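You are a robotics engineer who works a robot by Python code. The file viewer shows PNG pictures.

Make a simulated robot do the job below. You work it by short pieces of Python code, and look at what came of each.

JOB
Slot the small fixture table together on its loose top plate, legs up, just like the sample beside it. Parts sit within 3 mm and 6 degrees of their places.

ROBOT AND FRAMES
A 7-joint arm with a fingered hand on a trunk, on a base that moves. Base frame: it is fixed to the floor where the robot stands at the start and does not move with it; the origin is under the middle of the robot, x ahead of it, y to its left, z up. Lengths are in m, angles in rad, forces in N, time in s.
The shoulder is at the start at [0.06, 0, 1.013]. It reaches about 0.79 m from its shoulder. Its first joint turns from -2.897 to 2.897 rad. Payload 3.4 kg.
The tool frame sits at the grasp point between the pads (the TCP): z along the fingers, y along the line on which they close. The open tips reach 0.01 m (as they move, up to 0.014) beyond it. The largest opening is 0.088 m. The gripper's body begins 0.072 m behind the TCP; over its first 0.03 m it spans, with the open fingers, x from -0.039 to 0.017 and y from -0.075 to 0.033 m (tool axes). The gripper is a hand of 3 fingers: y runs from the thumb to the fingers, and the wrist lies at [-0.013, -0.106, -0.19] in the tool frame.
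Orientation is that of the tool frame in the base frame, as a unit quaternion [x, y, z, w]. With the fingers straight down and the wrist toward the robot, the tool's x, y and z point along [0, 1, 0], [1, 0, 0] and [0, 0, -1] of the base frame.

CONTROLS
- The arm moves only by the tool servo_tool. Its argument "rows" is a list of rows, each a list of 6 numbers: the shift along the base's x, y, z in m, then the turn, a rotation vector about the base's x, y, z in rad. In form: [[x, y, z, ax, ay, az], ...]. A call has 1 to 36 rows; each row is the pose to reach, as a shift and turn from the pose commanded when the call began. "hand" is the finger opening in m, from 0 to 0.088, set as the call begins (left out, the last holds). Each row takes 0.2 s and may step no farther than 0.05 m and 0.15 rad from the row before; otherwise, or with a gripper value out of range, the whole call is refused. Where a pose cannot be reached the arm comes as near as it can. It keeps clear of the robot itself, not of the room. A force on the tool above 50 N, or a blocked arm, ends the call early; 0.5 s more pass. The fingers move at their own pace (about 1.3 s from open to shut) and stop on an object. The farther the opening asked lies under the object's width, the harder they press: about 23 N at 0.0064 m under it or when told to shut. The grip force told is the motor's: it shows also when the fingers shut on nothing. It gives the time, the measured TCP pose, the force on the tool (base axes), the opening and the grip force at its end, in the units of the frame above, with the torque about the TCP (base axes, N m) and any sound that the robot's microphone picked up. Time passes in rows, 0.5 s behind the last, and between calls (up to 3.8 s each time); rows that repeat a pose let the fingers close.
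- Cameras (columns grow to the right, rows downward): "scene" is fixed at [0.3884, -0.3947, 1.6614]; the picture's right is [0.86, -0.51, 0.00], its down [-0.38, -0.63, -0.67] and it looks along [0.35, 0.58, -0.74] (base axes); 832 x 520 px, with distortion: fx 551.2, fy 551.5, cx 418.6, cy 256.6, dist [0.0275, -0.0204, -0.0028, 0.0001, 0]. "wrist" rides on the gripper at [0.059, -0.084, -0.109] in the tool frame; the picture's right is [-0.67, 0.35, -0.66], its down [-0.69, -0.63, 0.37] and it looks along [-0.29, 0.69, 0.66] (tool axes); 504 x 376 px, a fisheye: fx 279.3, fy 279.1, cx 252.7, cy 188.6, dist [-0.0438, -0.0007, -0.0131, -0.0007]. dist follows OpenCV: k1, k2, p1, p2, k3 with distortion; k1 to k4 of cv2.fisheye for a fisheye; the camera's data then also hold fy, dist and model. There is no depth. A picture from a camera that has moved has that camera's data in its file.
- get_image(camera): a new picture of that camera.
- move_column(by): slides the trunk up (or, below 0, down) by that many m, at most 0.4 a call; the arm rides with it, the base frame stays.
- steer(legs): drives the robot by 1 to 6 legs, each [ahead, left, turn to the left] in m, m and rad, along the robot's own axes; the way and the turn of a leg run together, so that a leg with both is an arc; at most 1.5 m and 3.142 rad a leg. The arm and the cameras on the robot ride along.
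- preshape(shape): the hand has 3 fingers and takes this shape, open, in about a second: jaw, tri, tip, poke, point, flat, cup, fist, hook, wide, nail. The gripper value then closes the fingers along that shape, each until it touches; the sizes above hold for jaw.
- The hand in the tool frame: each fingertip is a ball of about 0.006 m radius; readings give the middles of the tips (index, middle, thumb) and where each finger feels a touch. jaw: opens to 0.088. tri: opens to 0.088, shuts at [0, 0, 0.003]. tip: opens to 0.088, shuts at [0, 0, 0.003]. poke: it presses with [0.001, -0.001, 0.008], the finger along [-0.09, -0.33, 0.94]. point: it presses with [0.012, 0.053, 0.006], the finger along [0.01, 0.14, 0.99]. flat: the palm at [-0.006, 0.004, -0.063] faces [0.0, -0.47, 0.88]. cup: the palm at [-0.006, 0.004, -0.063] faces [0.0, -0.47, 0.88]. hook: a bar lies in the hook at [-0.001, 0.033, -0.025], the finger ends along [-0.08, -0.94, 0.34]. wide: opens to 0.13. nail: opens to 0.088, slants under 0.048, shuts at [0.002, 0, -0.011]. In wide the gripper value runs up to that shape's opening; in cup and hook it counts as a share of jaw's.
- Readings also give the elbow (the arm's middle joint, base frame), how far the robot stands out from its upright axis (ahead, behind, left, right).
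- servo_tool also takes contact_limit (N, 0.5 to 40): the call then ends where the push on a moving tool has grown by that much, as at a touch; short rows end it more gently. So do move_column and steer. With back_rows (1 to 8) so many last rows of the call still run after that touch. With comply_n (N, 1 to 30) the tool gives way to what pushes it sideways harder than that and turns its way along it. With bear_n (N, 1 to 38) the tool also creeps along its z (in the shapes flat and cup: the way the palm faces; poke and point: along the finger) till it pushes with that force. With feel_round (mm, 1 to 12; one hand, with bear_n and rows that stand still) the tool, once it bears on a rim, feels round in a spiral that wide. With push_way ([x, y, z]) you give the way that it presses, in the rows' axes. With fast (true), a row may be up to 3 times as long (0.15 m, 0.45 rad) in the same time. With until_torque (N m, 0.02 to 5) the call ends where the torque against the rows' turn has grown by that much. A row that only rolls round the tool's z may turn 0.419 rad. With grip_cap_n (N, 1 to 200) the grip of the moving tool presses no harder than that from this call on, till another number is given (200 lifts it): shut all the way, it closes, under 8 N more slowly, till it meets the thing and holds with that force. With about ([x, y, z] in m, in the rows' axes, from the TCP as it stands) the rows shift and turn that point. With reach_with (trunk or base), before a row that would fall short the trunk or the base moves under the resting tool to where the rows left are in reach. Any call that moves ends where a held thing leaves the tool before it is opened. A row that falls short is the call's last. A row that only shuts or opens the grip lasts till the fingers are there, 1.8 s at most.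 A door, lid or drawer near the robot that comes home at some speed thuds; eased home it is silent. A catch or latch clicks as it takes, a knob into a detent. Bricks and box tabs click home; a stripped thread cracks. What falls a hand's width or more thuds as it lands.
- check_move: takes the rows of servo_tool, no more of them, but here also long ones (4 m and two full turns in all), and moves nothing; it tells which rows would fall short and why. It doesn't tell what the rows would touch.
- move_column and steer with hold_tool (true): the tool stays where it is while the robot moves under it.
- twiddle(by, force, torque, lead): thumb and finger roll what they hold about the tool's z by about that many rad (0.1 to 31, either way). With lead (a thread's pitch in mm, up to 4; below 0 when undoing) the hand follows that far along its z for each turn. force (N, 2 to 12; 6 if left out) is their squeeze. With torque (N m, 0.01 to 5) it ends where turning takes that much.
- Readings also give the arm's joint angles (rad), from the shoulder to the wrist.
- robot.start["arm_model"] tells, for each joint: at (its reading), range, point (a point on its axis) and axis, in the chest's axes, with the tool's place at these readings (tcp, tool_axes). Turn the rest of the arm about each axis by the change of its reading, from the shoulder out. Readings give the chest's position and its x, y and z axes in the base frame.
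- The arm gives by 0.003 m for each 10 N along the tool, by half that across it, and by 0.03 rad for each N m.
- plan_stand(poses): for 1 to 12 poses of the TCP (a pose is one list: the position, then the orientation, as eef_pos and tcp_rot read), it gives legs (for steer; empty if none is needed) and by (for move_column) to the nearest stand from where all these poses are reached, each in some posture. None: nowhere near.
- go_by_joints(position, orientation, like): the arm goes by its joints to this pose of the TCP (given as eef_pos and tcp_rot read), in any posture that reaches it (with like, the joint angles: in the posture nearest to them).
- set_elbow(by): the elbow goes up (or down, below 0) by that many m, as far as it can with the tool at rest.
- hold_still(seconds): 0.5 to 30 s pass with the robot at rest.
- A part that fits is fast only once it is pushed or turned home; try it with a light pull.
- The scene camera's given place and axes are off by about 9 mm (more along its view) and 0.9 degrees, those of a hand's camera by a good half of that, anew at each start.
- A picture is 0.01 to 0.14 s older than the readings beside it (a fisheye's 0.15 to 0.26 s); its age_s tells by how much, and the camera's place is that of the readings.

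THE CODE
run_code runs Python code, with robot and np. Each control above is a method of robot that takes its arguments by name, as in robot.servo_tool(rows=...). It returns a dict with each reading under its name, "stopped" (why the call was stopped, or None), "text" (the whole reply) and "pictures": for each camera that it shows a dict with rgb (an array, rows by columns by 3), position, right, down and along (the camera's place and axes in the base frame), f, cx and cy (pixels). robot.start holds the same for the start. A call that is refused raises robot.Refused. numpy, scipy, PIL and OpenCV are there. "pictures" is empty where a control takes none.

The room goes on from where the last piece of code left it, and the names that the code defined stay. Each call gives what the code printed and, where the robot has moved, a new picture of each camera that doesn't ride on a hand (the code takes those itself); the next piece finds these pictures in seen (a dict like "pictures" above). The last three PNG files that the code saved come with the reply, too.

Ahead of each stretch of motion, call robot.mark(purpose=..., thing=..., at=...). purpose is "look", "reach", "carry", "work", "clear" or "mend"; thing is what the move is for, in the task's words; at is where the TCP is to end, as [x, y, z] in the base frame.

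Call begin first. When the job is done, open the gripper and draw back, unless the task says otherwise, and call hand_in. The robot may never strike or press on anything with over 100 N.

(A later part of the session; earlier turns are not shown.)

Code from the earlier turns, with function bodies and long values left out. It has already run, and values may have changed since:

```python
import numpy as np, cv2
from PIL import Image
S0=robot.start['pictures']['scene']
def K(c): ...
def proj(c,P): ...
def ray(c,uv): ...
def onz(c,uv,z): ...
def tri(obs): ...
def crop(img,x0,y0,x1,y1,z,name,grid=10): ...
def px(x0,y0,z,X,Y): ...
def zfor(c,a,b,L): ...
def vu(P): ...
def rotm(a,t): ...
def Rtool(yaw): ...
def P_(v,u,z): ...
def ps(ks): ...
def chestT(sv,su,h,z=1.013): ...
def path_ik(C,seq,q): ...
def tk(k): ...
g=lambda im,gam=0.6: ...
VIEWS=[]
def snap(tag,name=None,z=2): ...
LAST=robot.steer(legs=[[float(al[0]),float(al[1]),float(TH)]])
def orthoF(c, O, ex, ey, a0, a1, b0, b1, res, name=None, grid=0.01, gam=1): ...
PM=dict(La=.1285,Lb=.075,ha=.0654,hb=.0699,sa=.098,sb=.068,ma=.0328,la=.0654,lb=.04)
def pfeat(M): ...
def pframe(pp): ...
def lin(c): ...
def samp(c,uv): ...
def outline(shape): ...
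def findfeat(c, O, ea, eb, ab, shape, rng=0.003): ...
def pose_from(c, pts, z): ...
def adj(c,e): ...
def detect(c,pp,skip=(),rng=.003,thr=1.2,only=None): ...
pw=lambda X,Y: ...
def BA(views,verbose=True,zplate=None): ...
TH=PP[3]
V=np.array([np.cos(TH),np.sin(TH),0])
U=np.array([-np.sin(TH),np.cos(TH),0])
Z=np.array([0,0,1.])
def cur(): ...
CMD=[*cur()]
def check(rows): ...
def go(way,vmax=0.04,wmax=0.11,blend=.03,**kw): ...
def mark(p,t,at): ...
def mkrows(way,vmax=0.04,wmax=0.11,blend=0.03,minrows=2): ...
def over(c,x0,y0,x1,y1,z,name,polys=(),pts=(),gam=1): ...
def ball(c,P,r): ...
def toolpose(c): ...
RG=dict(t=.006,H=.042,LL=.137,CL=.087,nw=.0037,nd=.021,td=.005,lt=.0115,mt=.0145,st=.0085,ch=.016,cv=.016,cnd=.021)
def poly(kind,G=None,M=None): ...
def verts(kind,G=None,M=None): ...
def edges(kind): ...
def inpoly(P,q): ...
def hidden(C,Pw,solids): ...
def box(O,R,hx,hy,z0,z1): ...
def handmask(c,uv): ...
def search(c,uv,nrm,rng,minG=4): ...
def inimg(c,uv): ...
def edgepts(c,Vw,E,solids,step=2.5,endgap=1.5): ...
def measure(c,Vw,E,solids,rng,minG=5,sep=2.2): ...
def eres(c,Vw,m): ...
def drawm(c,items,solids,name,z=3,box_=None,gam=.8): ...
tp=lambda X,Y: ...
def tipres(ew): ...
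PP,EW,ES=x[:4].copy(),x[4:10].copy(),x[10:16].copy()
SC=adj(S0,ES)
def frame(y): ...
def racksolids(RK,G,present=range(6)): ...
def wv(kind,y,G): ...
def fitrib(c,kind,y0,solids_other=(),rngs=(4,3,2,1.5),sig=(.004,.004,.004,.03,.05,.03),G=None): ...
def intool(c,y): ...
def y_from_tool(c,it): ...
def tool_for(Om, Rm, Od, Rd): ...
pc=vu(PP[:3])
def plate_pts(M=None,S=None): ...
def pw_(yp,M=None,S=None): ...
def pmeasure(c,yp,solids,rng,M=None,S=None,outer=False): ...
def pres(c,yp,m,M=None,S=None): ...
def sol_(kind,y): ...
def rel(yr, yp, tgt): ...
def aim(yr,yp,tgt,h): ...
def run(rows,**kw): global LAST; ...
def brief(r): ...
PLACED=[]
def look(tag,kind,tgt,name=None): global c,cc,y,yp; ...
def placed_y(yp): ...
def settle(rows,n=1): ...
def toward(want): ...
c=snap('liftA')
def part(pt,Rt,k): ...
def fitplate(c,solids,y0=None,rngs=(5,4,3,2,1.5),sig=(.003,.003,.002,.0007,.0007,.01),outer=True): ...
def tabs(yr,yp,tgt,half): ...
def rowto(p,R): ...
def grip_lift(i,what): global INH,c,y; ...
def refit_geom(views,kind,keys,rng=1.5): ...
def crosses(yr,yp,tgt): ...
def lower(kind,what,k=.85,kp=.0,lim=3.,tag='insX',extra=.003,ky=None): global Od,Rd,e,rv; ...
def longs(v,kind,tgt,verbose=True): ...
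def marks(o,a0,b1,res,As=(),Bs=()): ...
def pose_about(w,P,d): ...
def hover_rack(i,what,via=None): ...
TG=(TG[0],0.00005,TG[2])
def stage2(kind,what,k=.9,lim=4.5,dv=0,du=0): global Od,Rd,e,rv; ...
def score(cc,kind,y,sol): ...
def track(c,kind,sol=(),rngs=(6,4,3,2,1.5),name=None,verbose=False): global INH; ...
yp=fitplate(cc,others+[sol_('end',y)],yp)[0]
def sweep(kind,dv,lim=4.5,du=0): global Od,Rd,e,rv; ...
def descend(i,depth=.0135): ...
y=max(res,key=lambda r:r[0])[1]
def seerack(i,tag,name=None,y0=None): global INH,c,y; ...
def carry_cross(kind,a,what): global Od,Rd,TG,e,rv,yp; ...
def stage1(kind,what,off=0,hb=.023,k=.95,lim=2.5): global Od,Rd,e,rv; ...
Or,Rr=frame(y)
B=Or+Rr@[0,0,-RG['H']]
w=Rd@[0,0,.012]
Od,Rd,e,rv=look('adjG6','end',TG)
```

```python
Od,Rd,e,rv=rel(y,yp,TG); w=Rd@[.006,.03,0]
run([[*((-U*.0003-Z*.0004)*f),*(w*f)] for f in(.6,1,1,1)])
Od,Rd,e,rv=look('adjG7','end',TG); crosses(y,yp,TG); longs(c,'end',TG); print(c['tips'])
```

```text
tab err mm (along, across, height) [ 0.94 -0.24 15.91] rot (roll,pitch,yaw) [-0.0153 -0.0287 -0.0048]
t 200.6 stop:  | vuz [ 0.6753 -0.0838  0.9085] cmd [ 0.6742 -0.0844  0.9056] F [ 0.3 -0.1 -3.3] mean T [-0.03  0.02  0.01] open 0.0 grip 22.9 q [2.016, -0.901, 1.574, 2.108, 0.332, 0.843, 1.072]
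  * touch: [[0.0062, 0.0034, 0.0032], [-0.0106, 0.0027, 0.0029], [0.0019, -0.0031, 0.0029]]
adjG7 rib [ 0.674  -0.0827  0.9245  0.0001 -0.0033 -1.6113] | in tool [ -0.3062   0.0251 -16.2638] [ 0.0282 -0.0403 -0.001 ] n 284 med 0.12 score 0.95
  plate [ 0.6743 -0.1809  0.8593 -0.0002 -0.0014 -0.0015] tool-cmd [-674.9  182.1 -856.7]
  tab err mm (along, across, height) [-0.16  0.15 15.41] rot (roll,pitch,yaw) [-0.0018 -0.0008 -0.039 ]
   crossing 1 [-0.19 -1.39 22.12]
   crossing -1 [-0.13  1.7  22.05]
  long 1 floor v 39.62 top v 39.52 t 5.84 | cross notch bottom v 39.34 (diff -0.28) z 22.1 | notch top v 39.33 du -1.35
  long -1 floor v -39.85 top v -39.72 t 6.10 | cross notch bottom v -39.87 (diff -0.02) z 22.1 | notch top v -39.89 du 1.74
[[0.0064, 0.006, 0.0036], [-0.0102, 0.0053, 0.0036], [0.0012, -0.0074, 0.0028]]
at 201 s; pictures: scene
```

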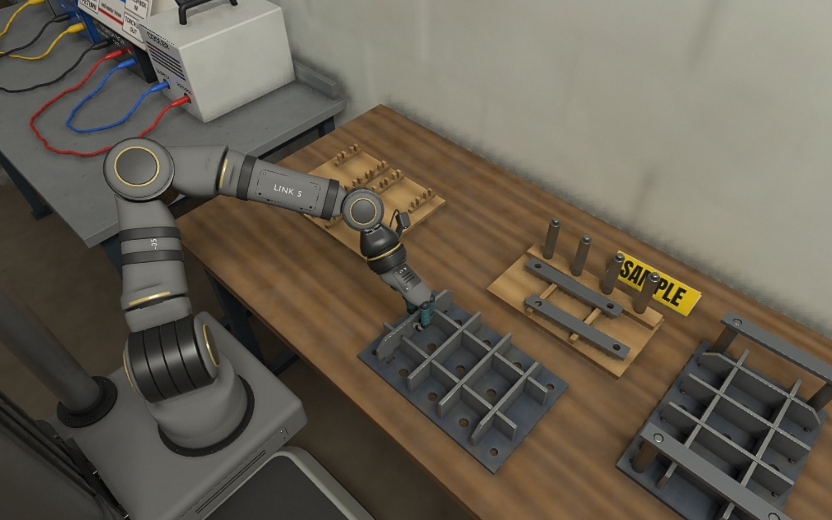

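```python
Od,Rd,e,rv=rel(y,yp,TG); Or,Rr=frame(y); B=Or+Rr@[0,0,-RG['H']]; w=Rd@[0,0,.044]; d=V*.0003-U*.0001
mark('work','second chamfered end rib',CMD[0]-Z*.022)
run([pose_about(w*.6,B,Z*0),pose_about(w,B,Z*0)]+[pose_about(w,B,d*min(1,z/.003)-Z*z) for z in [.0005,.0012,.002,.003,.004,.005]+list(np.arange(.0065,.0265,.002))],contact_limit=4)
Od,Rd,e,rv=look('insG','end',TG,'a.png'); crosses(y,yp,TG); longs(c,'end',TG); tabs(y,yp,TG,PM['sb'])
```

```text
tab err mm (along, across, height) [-0.16  0.15 15.41] rot (roll,pitch,yaw) [-0.0018 -0.0008 -0.039 ]
t 205.1 stop: stopped in row 18: the force on the tool changed by as much as was ask | vuz [ 0.6759 -0.0863  0.8859] cmd [ 0.6746 -0.0845  0.8859] F [-1.5  0.5 -1.8]  T [-0.02 -0.01 -0.05] open 0.0 grip 22.7 q [2.037, -0.902, 1.639, 2.145, 0.354, 0.75, 1.054]
  * touch: [[0.006, 0.0027, 0.0026], [-0.0097, 0.0033, 0.0035], [-0.0004, -0.0029, 0.0025]]
insG rib [ 0.6759 -0.0857  0.9018  0.0017  0.0036 -1.5734] | in tool [ -0.7097   0.2867 -16.0928] [ 0.0359 -0.0356 -0.0106] n 212 med 0.11 score 0.74
  plate [ 0.6757 -0.1832  0.8586 -0.0001 -0.0011 -0.0011] tool-cmd [-674.3  181.8 -858.7]
  tab err mm (along, across, height) [ 0.15 -0.22 -6.53] rot (roll,pitch,yaw) [ 0.0035  0.0024 -0.0015]
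   crossing 1 [ 0.16 -0.31  0.05]
   crossing -1 [ 0.16 -0.18  0.24]
  long 1 floor v 39.67 top v 39.57 t 5.77 | cross notch bottom v 39.70 (diff 0.03) z 0.1 | notch top v 39.75 du -0.38
  long -1 floor v -40.32 top v -40.17 t 6.17 | cross notch bottom v -39.57 (diff 0.74) z 0.2 | notch top v -39.52 du -0.26
  tab err mm (along, across, height) [ 0.15 -0.22 -6.53] rot (roll,pitch,yaw) [ 0.0035  0.0024 -0.0015]
   tab 1 [ 0.15 -0.32 -6.69]
   tab -1 [ 0.15 -0.12 -6.37]
at 205 s; pictures: scene, a.png
```

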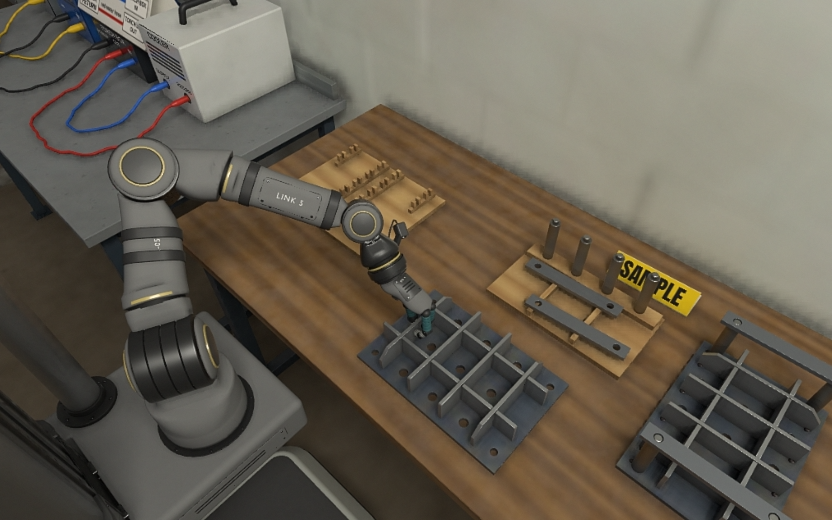

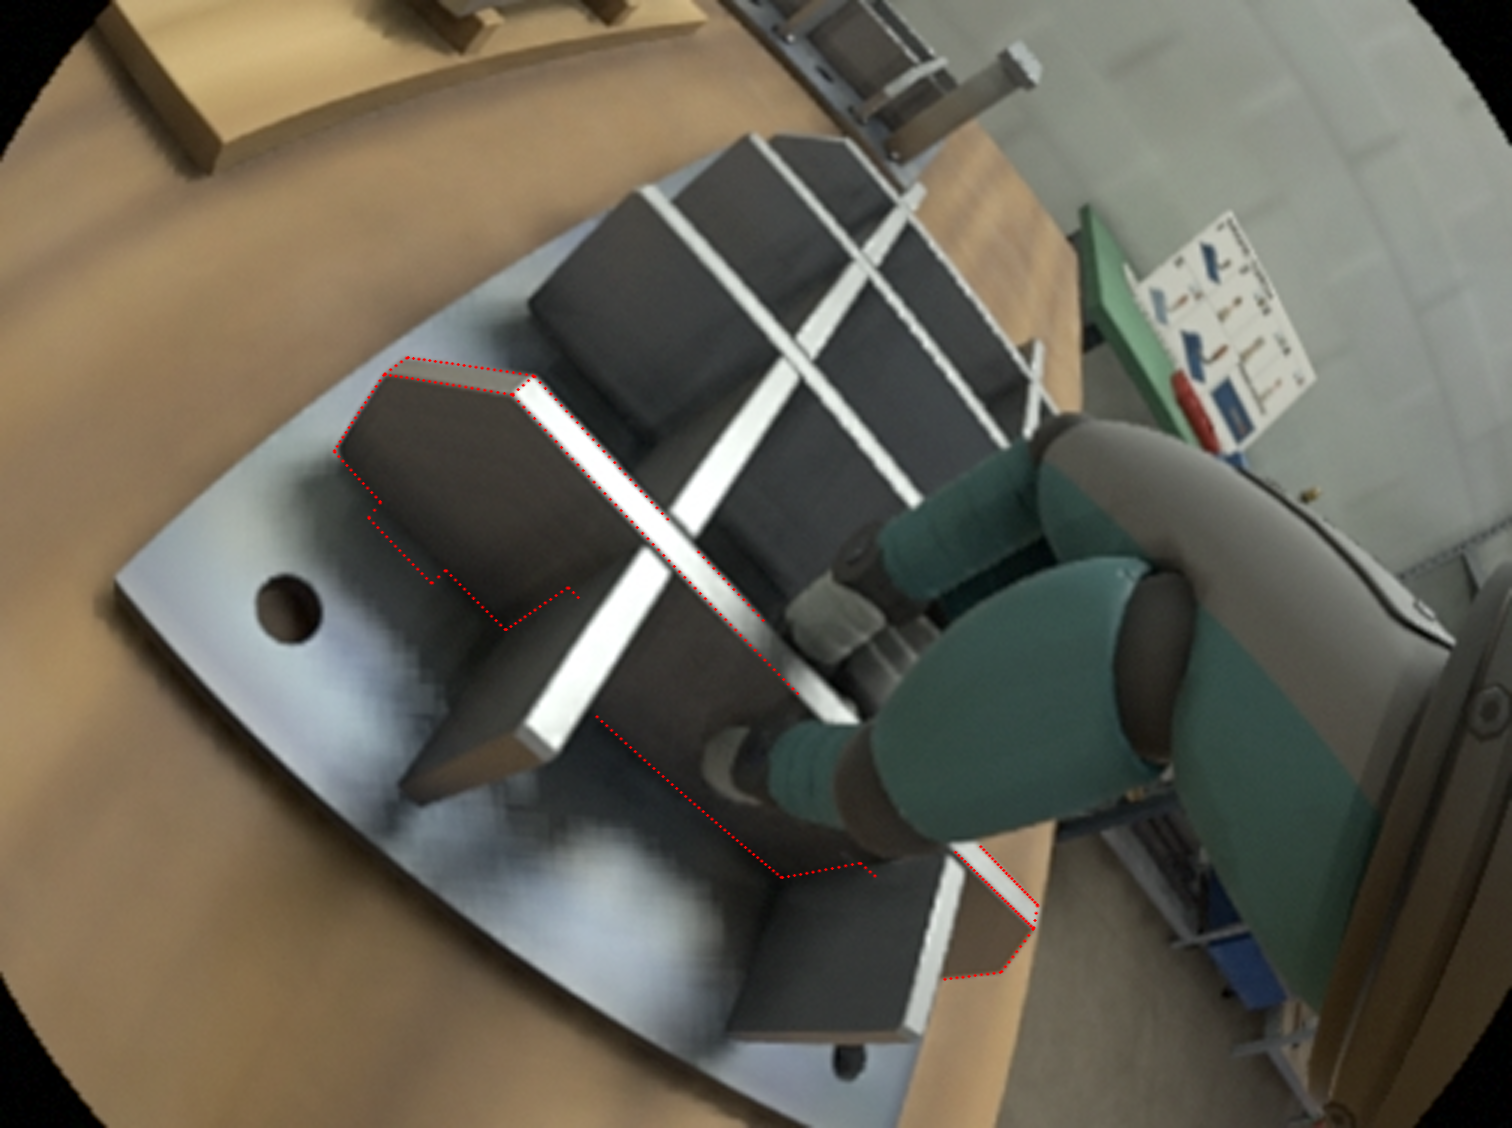

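```python
run([[0,0,-.0015,0,0,0]])
mark('clear','second chamfered end rib',CMD[0]+Z*.05)
run([[0]*6],hand=0.016)
Od,Rd,e,rv=look('relG','end',TG)
PLACED.append(('end',TG))
vv={v['tag']:v for v in VIEWS}
crop(g(vv['rel1']['rgb'],.8),240,10,440,190,7,'a.png')
crop(g(S0['rgb'],.8),515,205,675,370,8,'b.png')
```

```text
t 205.7 stop:  | vuz [ 0.676  -0.0863  0.8857] cmd [ 0.6746 -0.0845  0.8844] F [-0.6 -0.4 -0.3]  T [ 0.03 -0.02 -0.02] open 0.0 grip 22.9 q [2.039, -0.902, 1.639, 2.145, 0.354, 0.749, 1.056]
  * touch: [[0.0048, 0.0031, 0.0023], [-0.0102, 0.0038, 0.0027], [-0.0002, -0.0034, 0.0027]]
t 206.9 stop:  | vuz [ 0.6758 -0.086   0.8843] cmd [ 0.6746 -0.0845  0.8844] F [0.1 0.1 0.6] mean T [0.04 0.02 0.02] open 0.0156 grip 0.0 q [2.04, -0.904, 1.642, 2.147, 0.356, 0.745, 1.056]
relG rib [ 0.6757 -0.0848  0.9007 -0.0027  0.003  -1.571 ] | in tool [ -0.3996   0.2257 -17.5028] [ 0.0337 -0.0351 -0.0107] n 220 med 0.13 score 0.75
  plate [ 0.6754 -0.1823  0.8577 -0.     -0.0011  0.0015] tool-cmd [-674.5  181.6 -858.9]
  tab err mm (along, across, height) [ 0.3  -0.39 -6.77] rot (roll,pitch,yaw) [ 0.0002  0.0047 -0.0018]
at 207 s; pictures: scene, a.png, b.png
```

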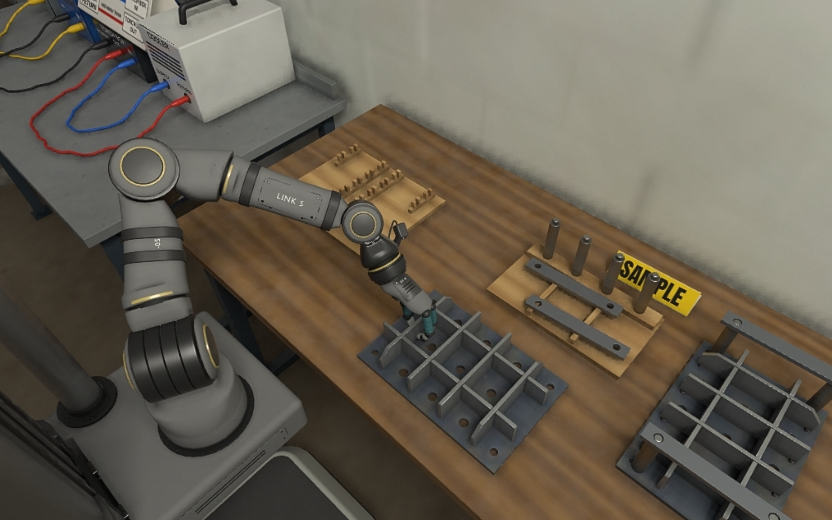

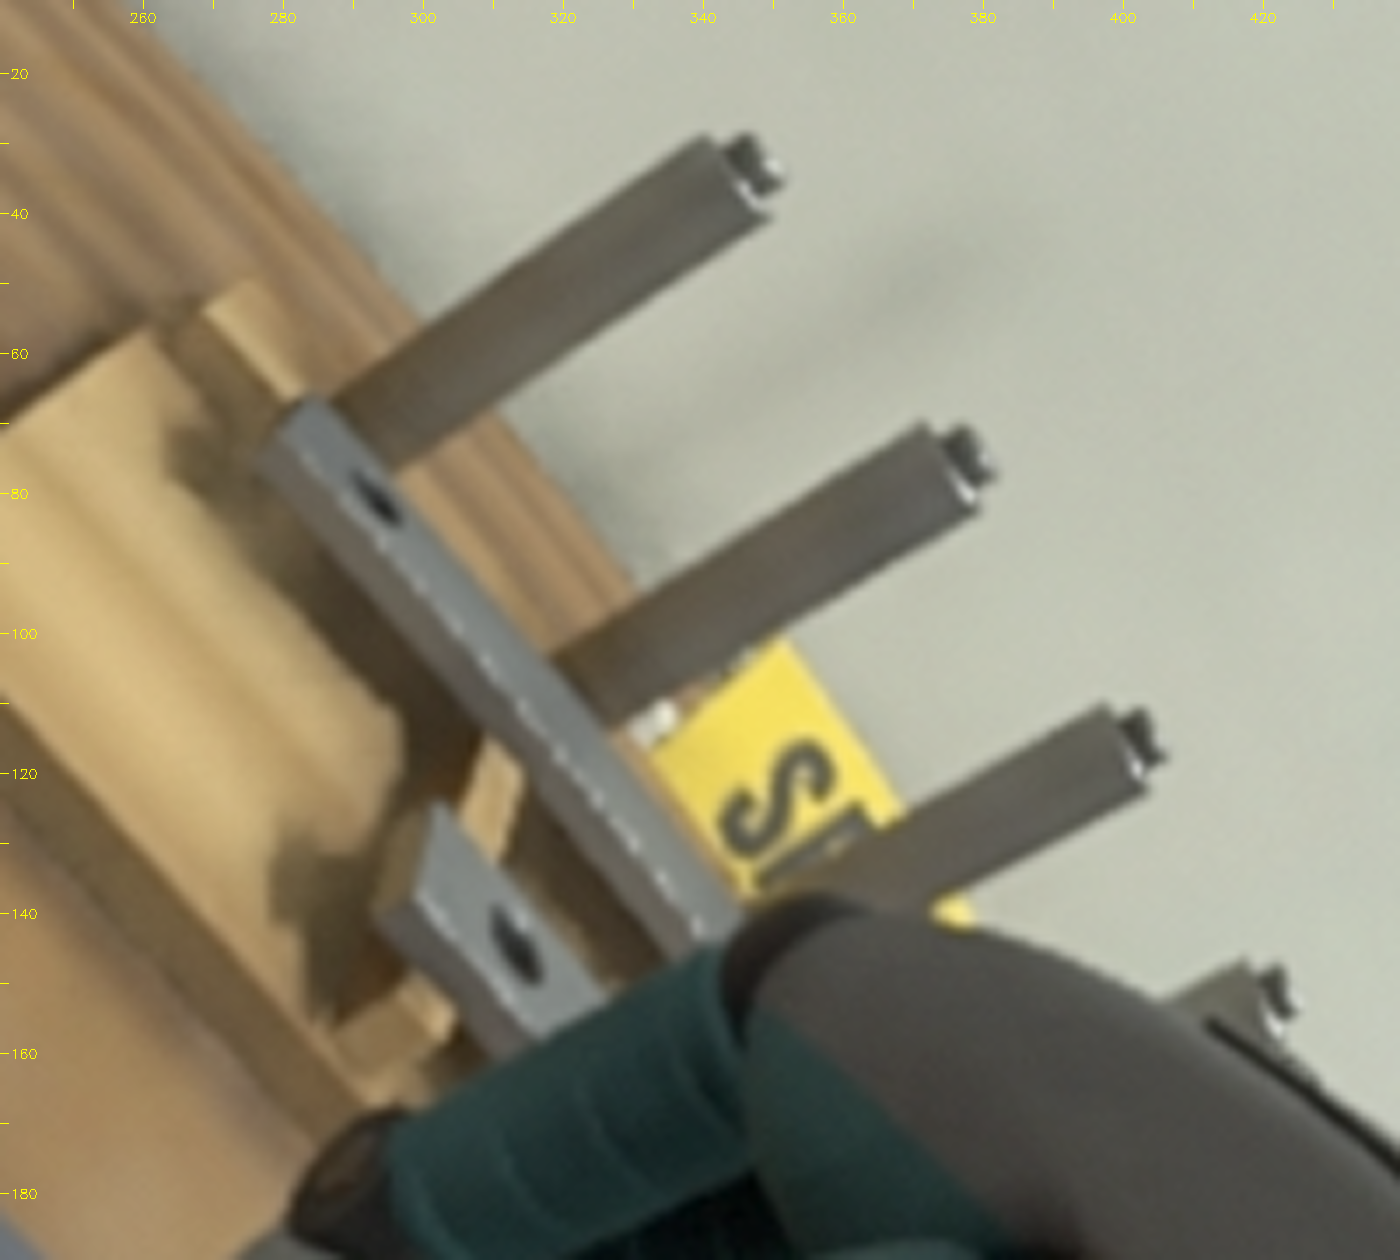

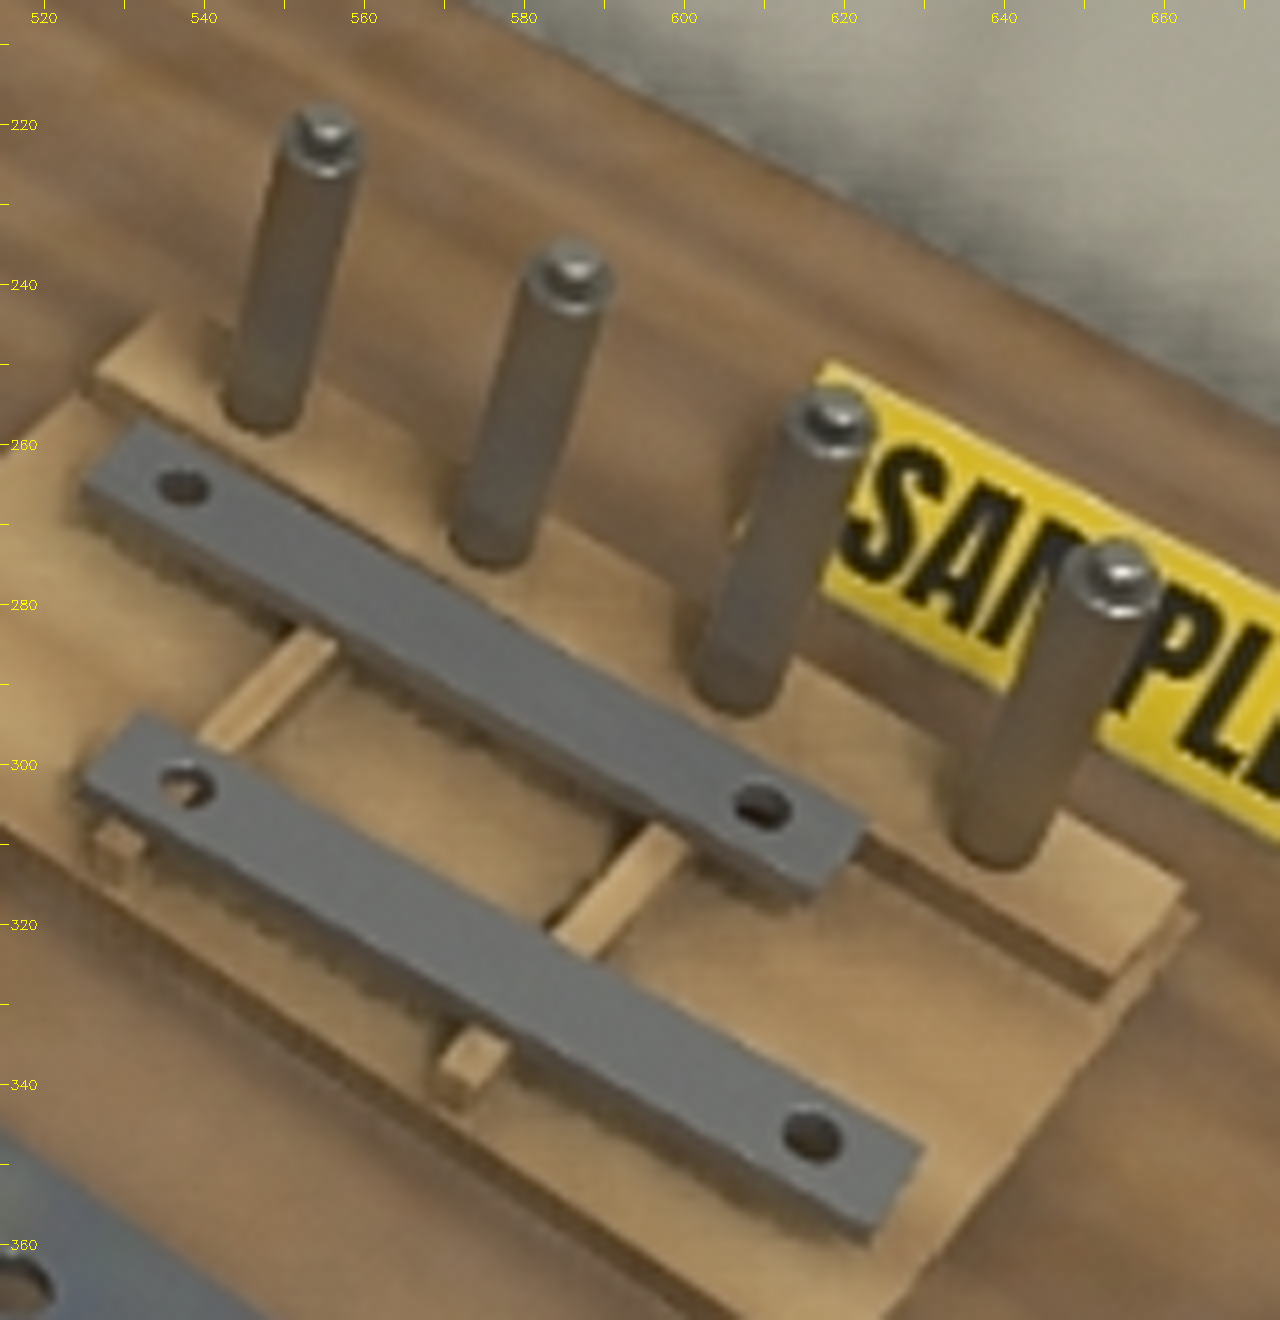

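```python
YP=np.array([.6753,-.1835,.8586,0,-.001,-.0015])
ysc=fitplate(SC,[],np.r_[pc,0,0,0],rngs=(2,1.5,1.2))[0]; print(ysc)
SC2=dict(SC); SC2['position']=SC['position']+P_(*YP[:3])-P_(*ysc[:3])
v=vv['rel1']; vc=adj(v,EW); vc['position']=vc['position']+P_(*YP[:3])-P_(*v['yp'][:3])
ps_=lambda X,Y:px(515,205,8,X,Y); pr_=lambda X,Y:px(240,10,7,X,Y)
LEG=[]
for a,b,bot in zip([(323,143),(570,277),(833,421),(1114,577)],[(737,176),(950,467),(1126,748),(1266,1000)],[(262,400),(490,535),(737,678),(998,832)]):
    P,er=tri([(SC2,ps_(*a)),(vc,pr_(*b))]); zs=np.arange(.85,.9,.0002); i=np.linalg.norm(proj(SC2,np.c_[np.tile(P[:2],(len(zs),1)),zs])-ps_(*bot),axis=1).argmin(); print(vu(P),er,'foot z',zs[i]); LEG.append(vu(P))
d=np.linalg.norm(P_(*LEG[1])-vc['position']); ang=lambda a,b:np.arccos(ray(vc,pr_(*a))[0]@ray(vc,pr_(*b))[0]); print('dia',d*ang((924,422),(978,511)),'pin',d*ang((966,423),(997,476)),'pin len',d*ang((950,467),(983,449)))
BAR=[]
for a,b in[((183,488),(763,808)),((188,788),(812,1137))]:
    z=zfor(SC2,ps_(*a),ps_(*b),2*PM['Lb']); A,B=onz(SC2,[ps_(*a),ps_(*b)],z); print('bar z',z,vu((A+B)/2),np.degrees(np.arctan2(*(A-B)[1::-1])-TH)-90)
print(vu(tri([(SC2,ps_(183,488)),(vc,pr_(375,497))])[0]),vu(tri([(SC2,ps_(188,788)),(vc,pr_(515,947))])[0]))
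for p in[(140,422),(83,478),(868,823),(815,885),(147,712),(82,768),(925,1148),(873,1222)]: print(vu(onz(SC2,ps_(*p),.884)[0]))
r=LAST; print(r['robot x, y, heading'],vu(np.r_[r['robot x, y, heading'][:2],0]),r['trunk travel left (down, up)'])
sc=adj(seen['scene'],ES)
for z in(.8,.83,.86): print('trunk corner',z,vu(onz(sc,(303,405),z)[0]),vu(onz(sc,(205,313),z)[0]))
```

```text
[ 0.6713 -0.184   0.8604  0.     -0.0016 -0.0025]
[ 0.9762 -0.1501  0.9633] [array([-0. , -0.1]), array([0. , 0.1])] foot z 0.877399999999997
[ 0.9767 -0.2145  0.9631] [array([0., 0.]), array([-0., -0.])] foot z 0.876599999999997
[ 0.9764 -0.2791  0.9632] [array([0. , 0.1]), array([ 0. , -0.1])] foot z 0.876999999999997
[ 0.9755 -0.3437  0.964 ] [array([-0. , -0.1]), array([-0. ,  0.2])] foot z 0.8775999999999969
dia 0.018609300738023887 pin 0.010954520041413163 pin len 0.007368247106459227
bar z 0.8859775091524545 [ 0.9359 -0.2305  0.886 ] 2.7863179755851775
bar z 0.8815381971488319 [ 0.8676 -0.2813  0.8815] 4.29284764421881
[ 0.9339 -0.1554  0.8841] [ 0.8603 -0.2078  0.884 ]
[ 0.9446 -0.1356  0.884 ]
[ 0.9206 -0.1362  0.884 ]
[ 0.953  -0.3234  0.884 ]
[ 0.9299 -0.3234  0.884 ]
[ 0.8719 -0.1887  0.884 ]
[ 0.8488 -0.1873  0.884 ]
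[ 0.8846 -0.3742  0.884 ]
[ 0.8612 -0.3753  0.884 ]
[0.252, 0.1351, 0.286] [0.2786 0.0641 0.    ] [-0.487, 0.103]
trunk corner 0.8 [ 0.4643 -0.0108  0.8   ] [0.4588 0.2854 0.8   ]
trunk corner 0.83 [ 0.4576 -0.0268  0.83  ] [0.4523 0.259  0.83  ]
trunk corner 0.86 [ 0.4509 -0.0429  0.86  ] [0.4458 0.2327 0.86  ]
at 207 s; pictures: none, as the robot has not moved
```

```python
mark('clear','second chamfered end rib',P_(.68,-.085,.99))
go([(CMD[0]+Z*.05,CMD[1]),(P_(.69,-.085,1.0),Rtool(TH-1.2))],vmax=.04,wmax=.13)
b0=np.array(LAST['robot x, y, heading']); dw=P_(.299,-.20,0)[:2]-b0[:2]; al=rotm([0,0,1],-b0[2])[:2,:2]@dw; print(al)
mark('reach','first leg',P_(.976,-.3437,.942))
LAST=robot.steer(legs=[[float(al[0]),float(al[1]),0.]]); print(LAST['stopped'],LAST['robot x, y, heading'],vu(np.r_[LAST['robot x, y, heading'][:2],0]))
c=snap('stand2','a.png'); CMD[0],CMD[1]=toolpose(c); print(vu(CMD[0]),vu(cur()[0]))
Ry=lambda d:Rtool(TH+np.radians(d))
for nm,u0,yw0,tv,tu,yw in[('4>NR',-.3437,-10,.601,-.312,-50),('4>NR',-.3437,-10,.601,-.312,0),('4>NR',-.3437,-10,.601,-.312,40),('1>NL',-.15,0,.601,-.055,-30),('1>NL',-.15,0,.601,-.055,0),('2>FL',-.2145,0,.7497,-.055,0),('3>FR',-.279,0,.7497,-.312,0)]:
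    r=robot.check_move(rows=[rowto(*w).tolist() for w in[(P_(.976,u0,1.0),Ry(yw0)),(P_(.976,u0,.942),Ry(yw0)),(P_(.976,u0,.99),Ry(yw0)),(P_(tv,tu,.99),Ry(yw)),(P_(tv,tu,.922),Ry(yw))]]); print(nm,yw,r['text'].split('\n')[0])
```

```text
t 209.6 stop:  | vuz [ 0.6897 -0.0838  0.9983] cmd [ 0.69  -0.085  1.   ] F [-0.9  0.   0.4]  T [-0.02  0.01 -0.01] open 0.0151 grip 0.0 q [1.752, -0.6, 1.23, 2.077, 0.201, 0.792, 0.677]
[ 0.015  -0.2645]
None [0.3399, -0.1094, 0.289] [ 0.2992 -0.1949  0.    ]
[ 0.7093 -0.3457  0.9985] [ 0.7112 -0.3446  0.9986]
4>NR -50 would fall short: row 5 (row 5: joint 4 at its end (1 is at the shoulder); short by 0.059 m and 0.0 rad; the last pose is in reach with the trunk moved by -0.1 m; with reach_with the robot looks for a place from which the rows are in reach)
4>NR 0 would fall short: row 5 (row 5: joint 4 at its end (1 is at the shoulder); short by 0.04 m and 0.0 rad; the last pose is in reach with the trunk moved by -0.05 m; with reach_with the robot looks for a place from which the rows are in reach)
4>NR 40 every row is in reach
1>NL -30 every row is in reach
1>NL 0 would fall short: row 5 (row 5: joint 4 at its end (1 is at the shoulder); short by 0.04 m and 0.0 rad; the last pose is in reach with the trunk moved by -0.05 m; with reach_with the robot looks for a place from which the rows are in reach)
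2>FL 0 every row is in reach
3>FR 0 every row is in reach
at 212 s; pictures: scene, a.png
```

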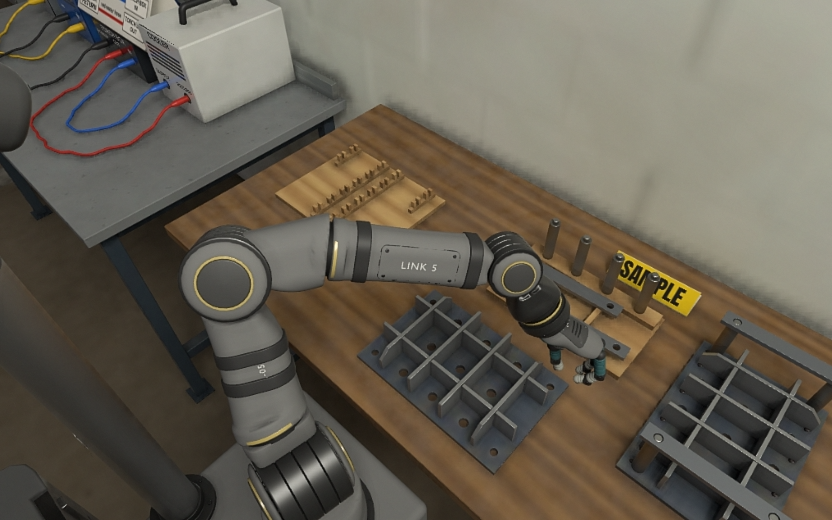

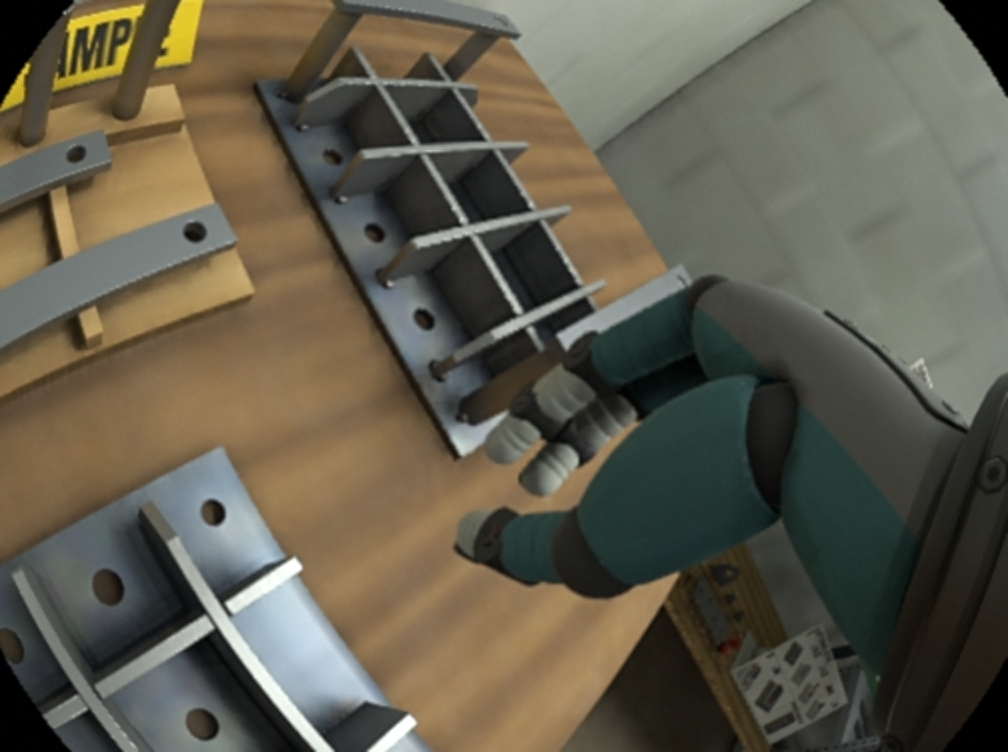

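```python
print(CMD, vu(CMD[0]))
```

```text
[array([ 0.7752, -0.1471,  0.9985]), array([[ 0.8055,  0.5926,  0.002 ],
       [ 0.5924, -0.8054,  0.0201],
       [ 0.0135, -0.015 , -0.9998]])] [ 0.7093 -0.3457  0.9985]
at 212 s; pictures: none, as the robot has not moved
```

```python
s=robot.get_image(camera='scene'); 
cs=s['pictures']['scene'] if 'pictures' in s else s
Image.fromarray(cv2.resize(cs['rgb'],None,fx=2,fy=2,interpolation=cv2.INTER_CUBIC)).save('s.png')
c=snap('st2','w.png',2)
print(LAST['text'])
```

```text
time: 211.6
eef_pos: [0.7768, -0.1456, 0.9986]
tcp_rot: [0.95, 0.311, 0.004, -0.008]
force: [-0.4, -0.4, -0.4]
wrist_torque: [0.02, 0.0, 0.01]
opening: 0.0151
grasp_force: 0.1
shape: jaw
fingertips: [[0.0059, 0.0142, 0.0032], [-0.0095, 0.014, 0.0024], [-0.0007, -0.0149, 0.0032]]
joint angles: [1.754, -0.599, 1.232, 2.077, 0.199, 0.791, 0.677]
elbow: [0.4183, 0.0451, 1.2359]
trunk travel left (down, up): [-0.487, 0.103]
robot x, y, heading: [0.3399, -0.1094, 0.289]
stands out: [0.444, 0.275, 0.279, 0.275]
chest position: [0.3415, -0.1103, 1.014]
chest axes: [[0.9601, 0.2796, 0.0004], [-0.2796, 0.9601, -0.0011], [-0.0007, 0.0009, 1.0]]
at 212 s; pictures: s.png, w.png
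```

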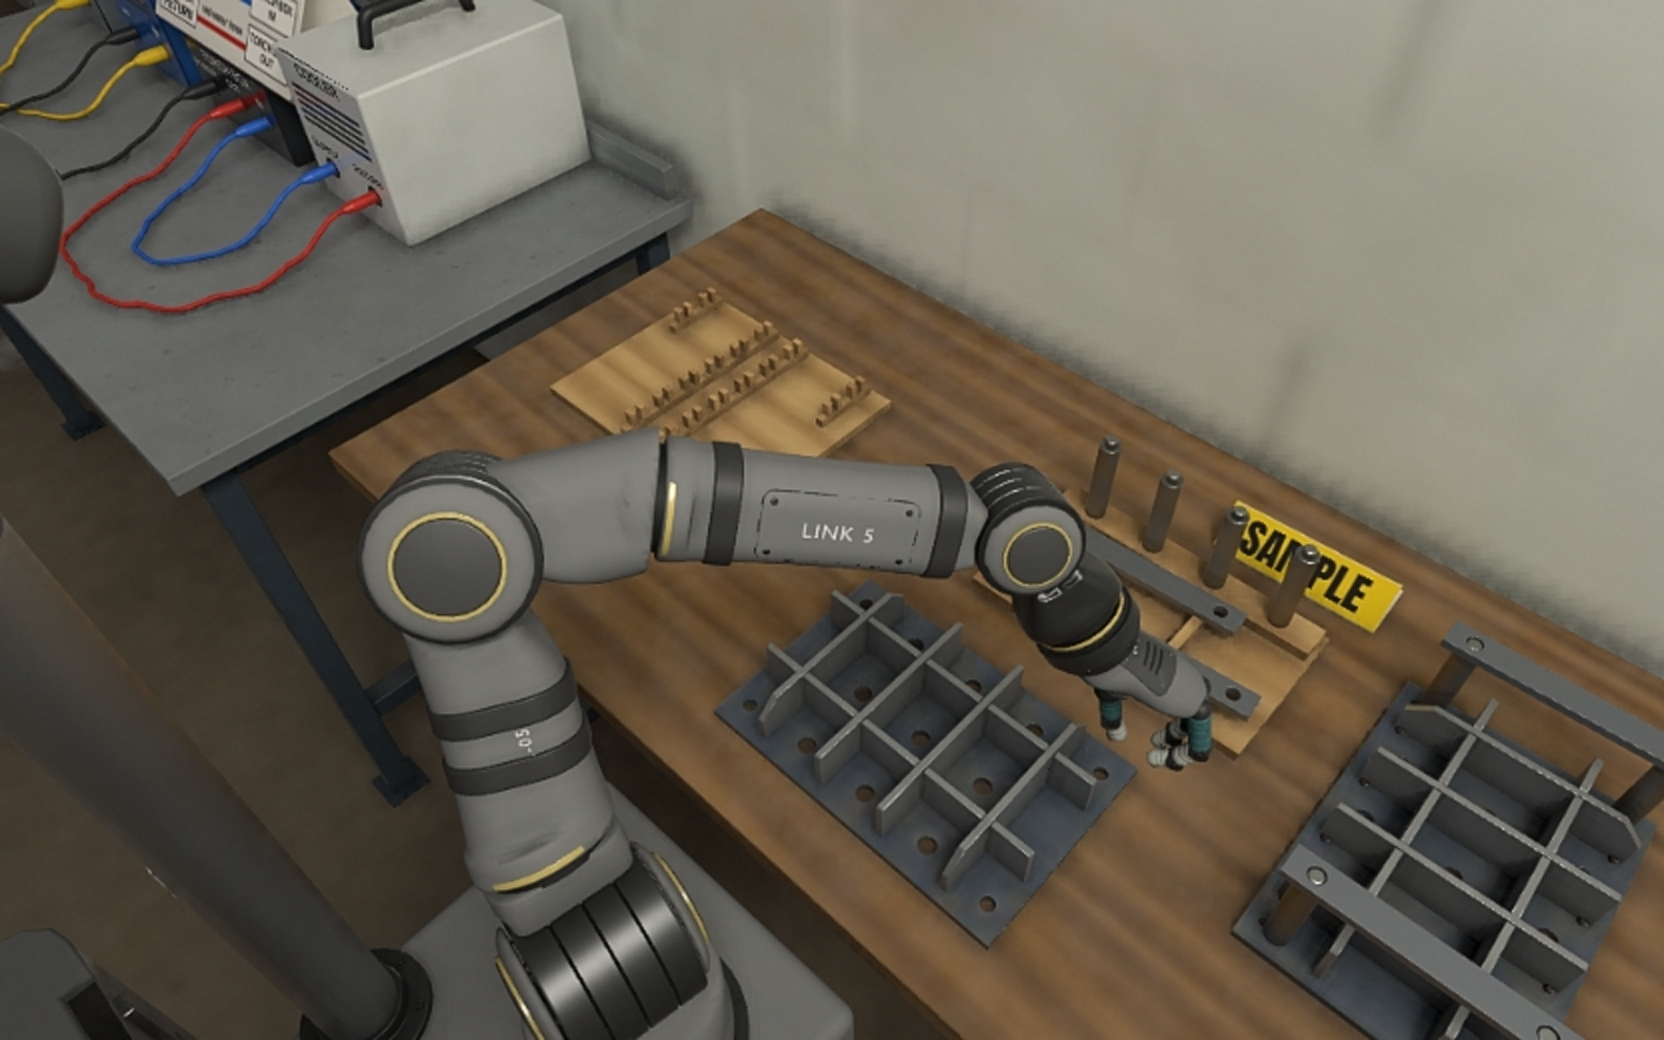

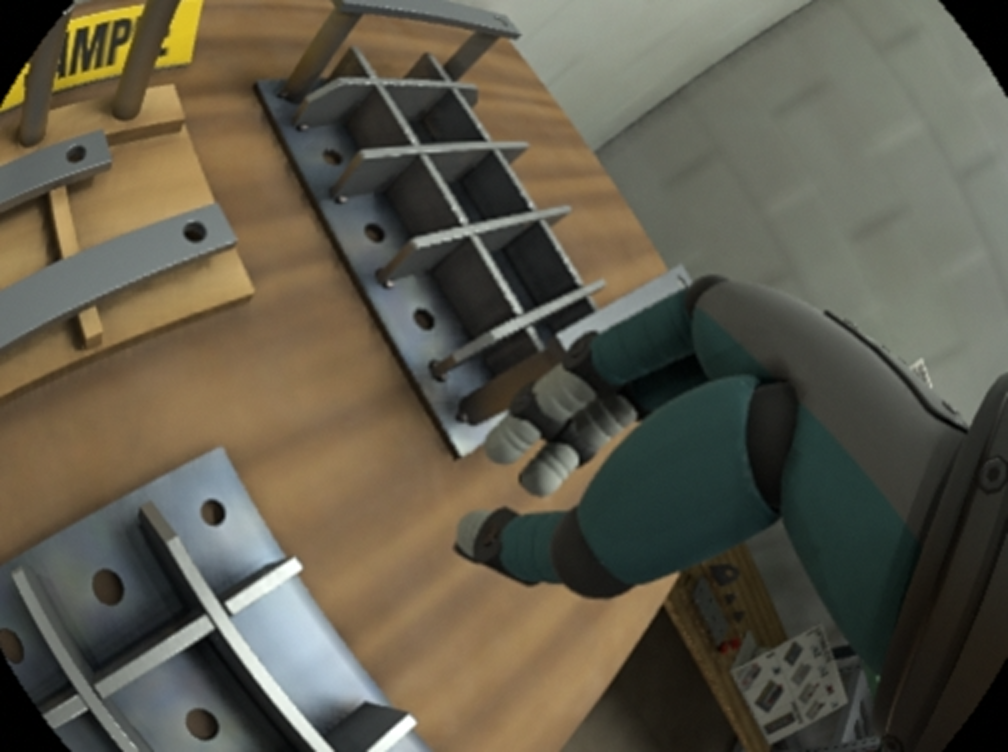

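```python
crop(g(cs['rgb'],.8),520,200,690,390,7,'a.png')
crop(g(cs['rgb'],.7),610,300,832,520,5,'b.png')
crop(g(c['rgb'],.7),0,0,280,240,5,'c.png')
```

```text
at 212 s; pictures: a.png, b.png, c.png
```

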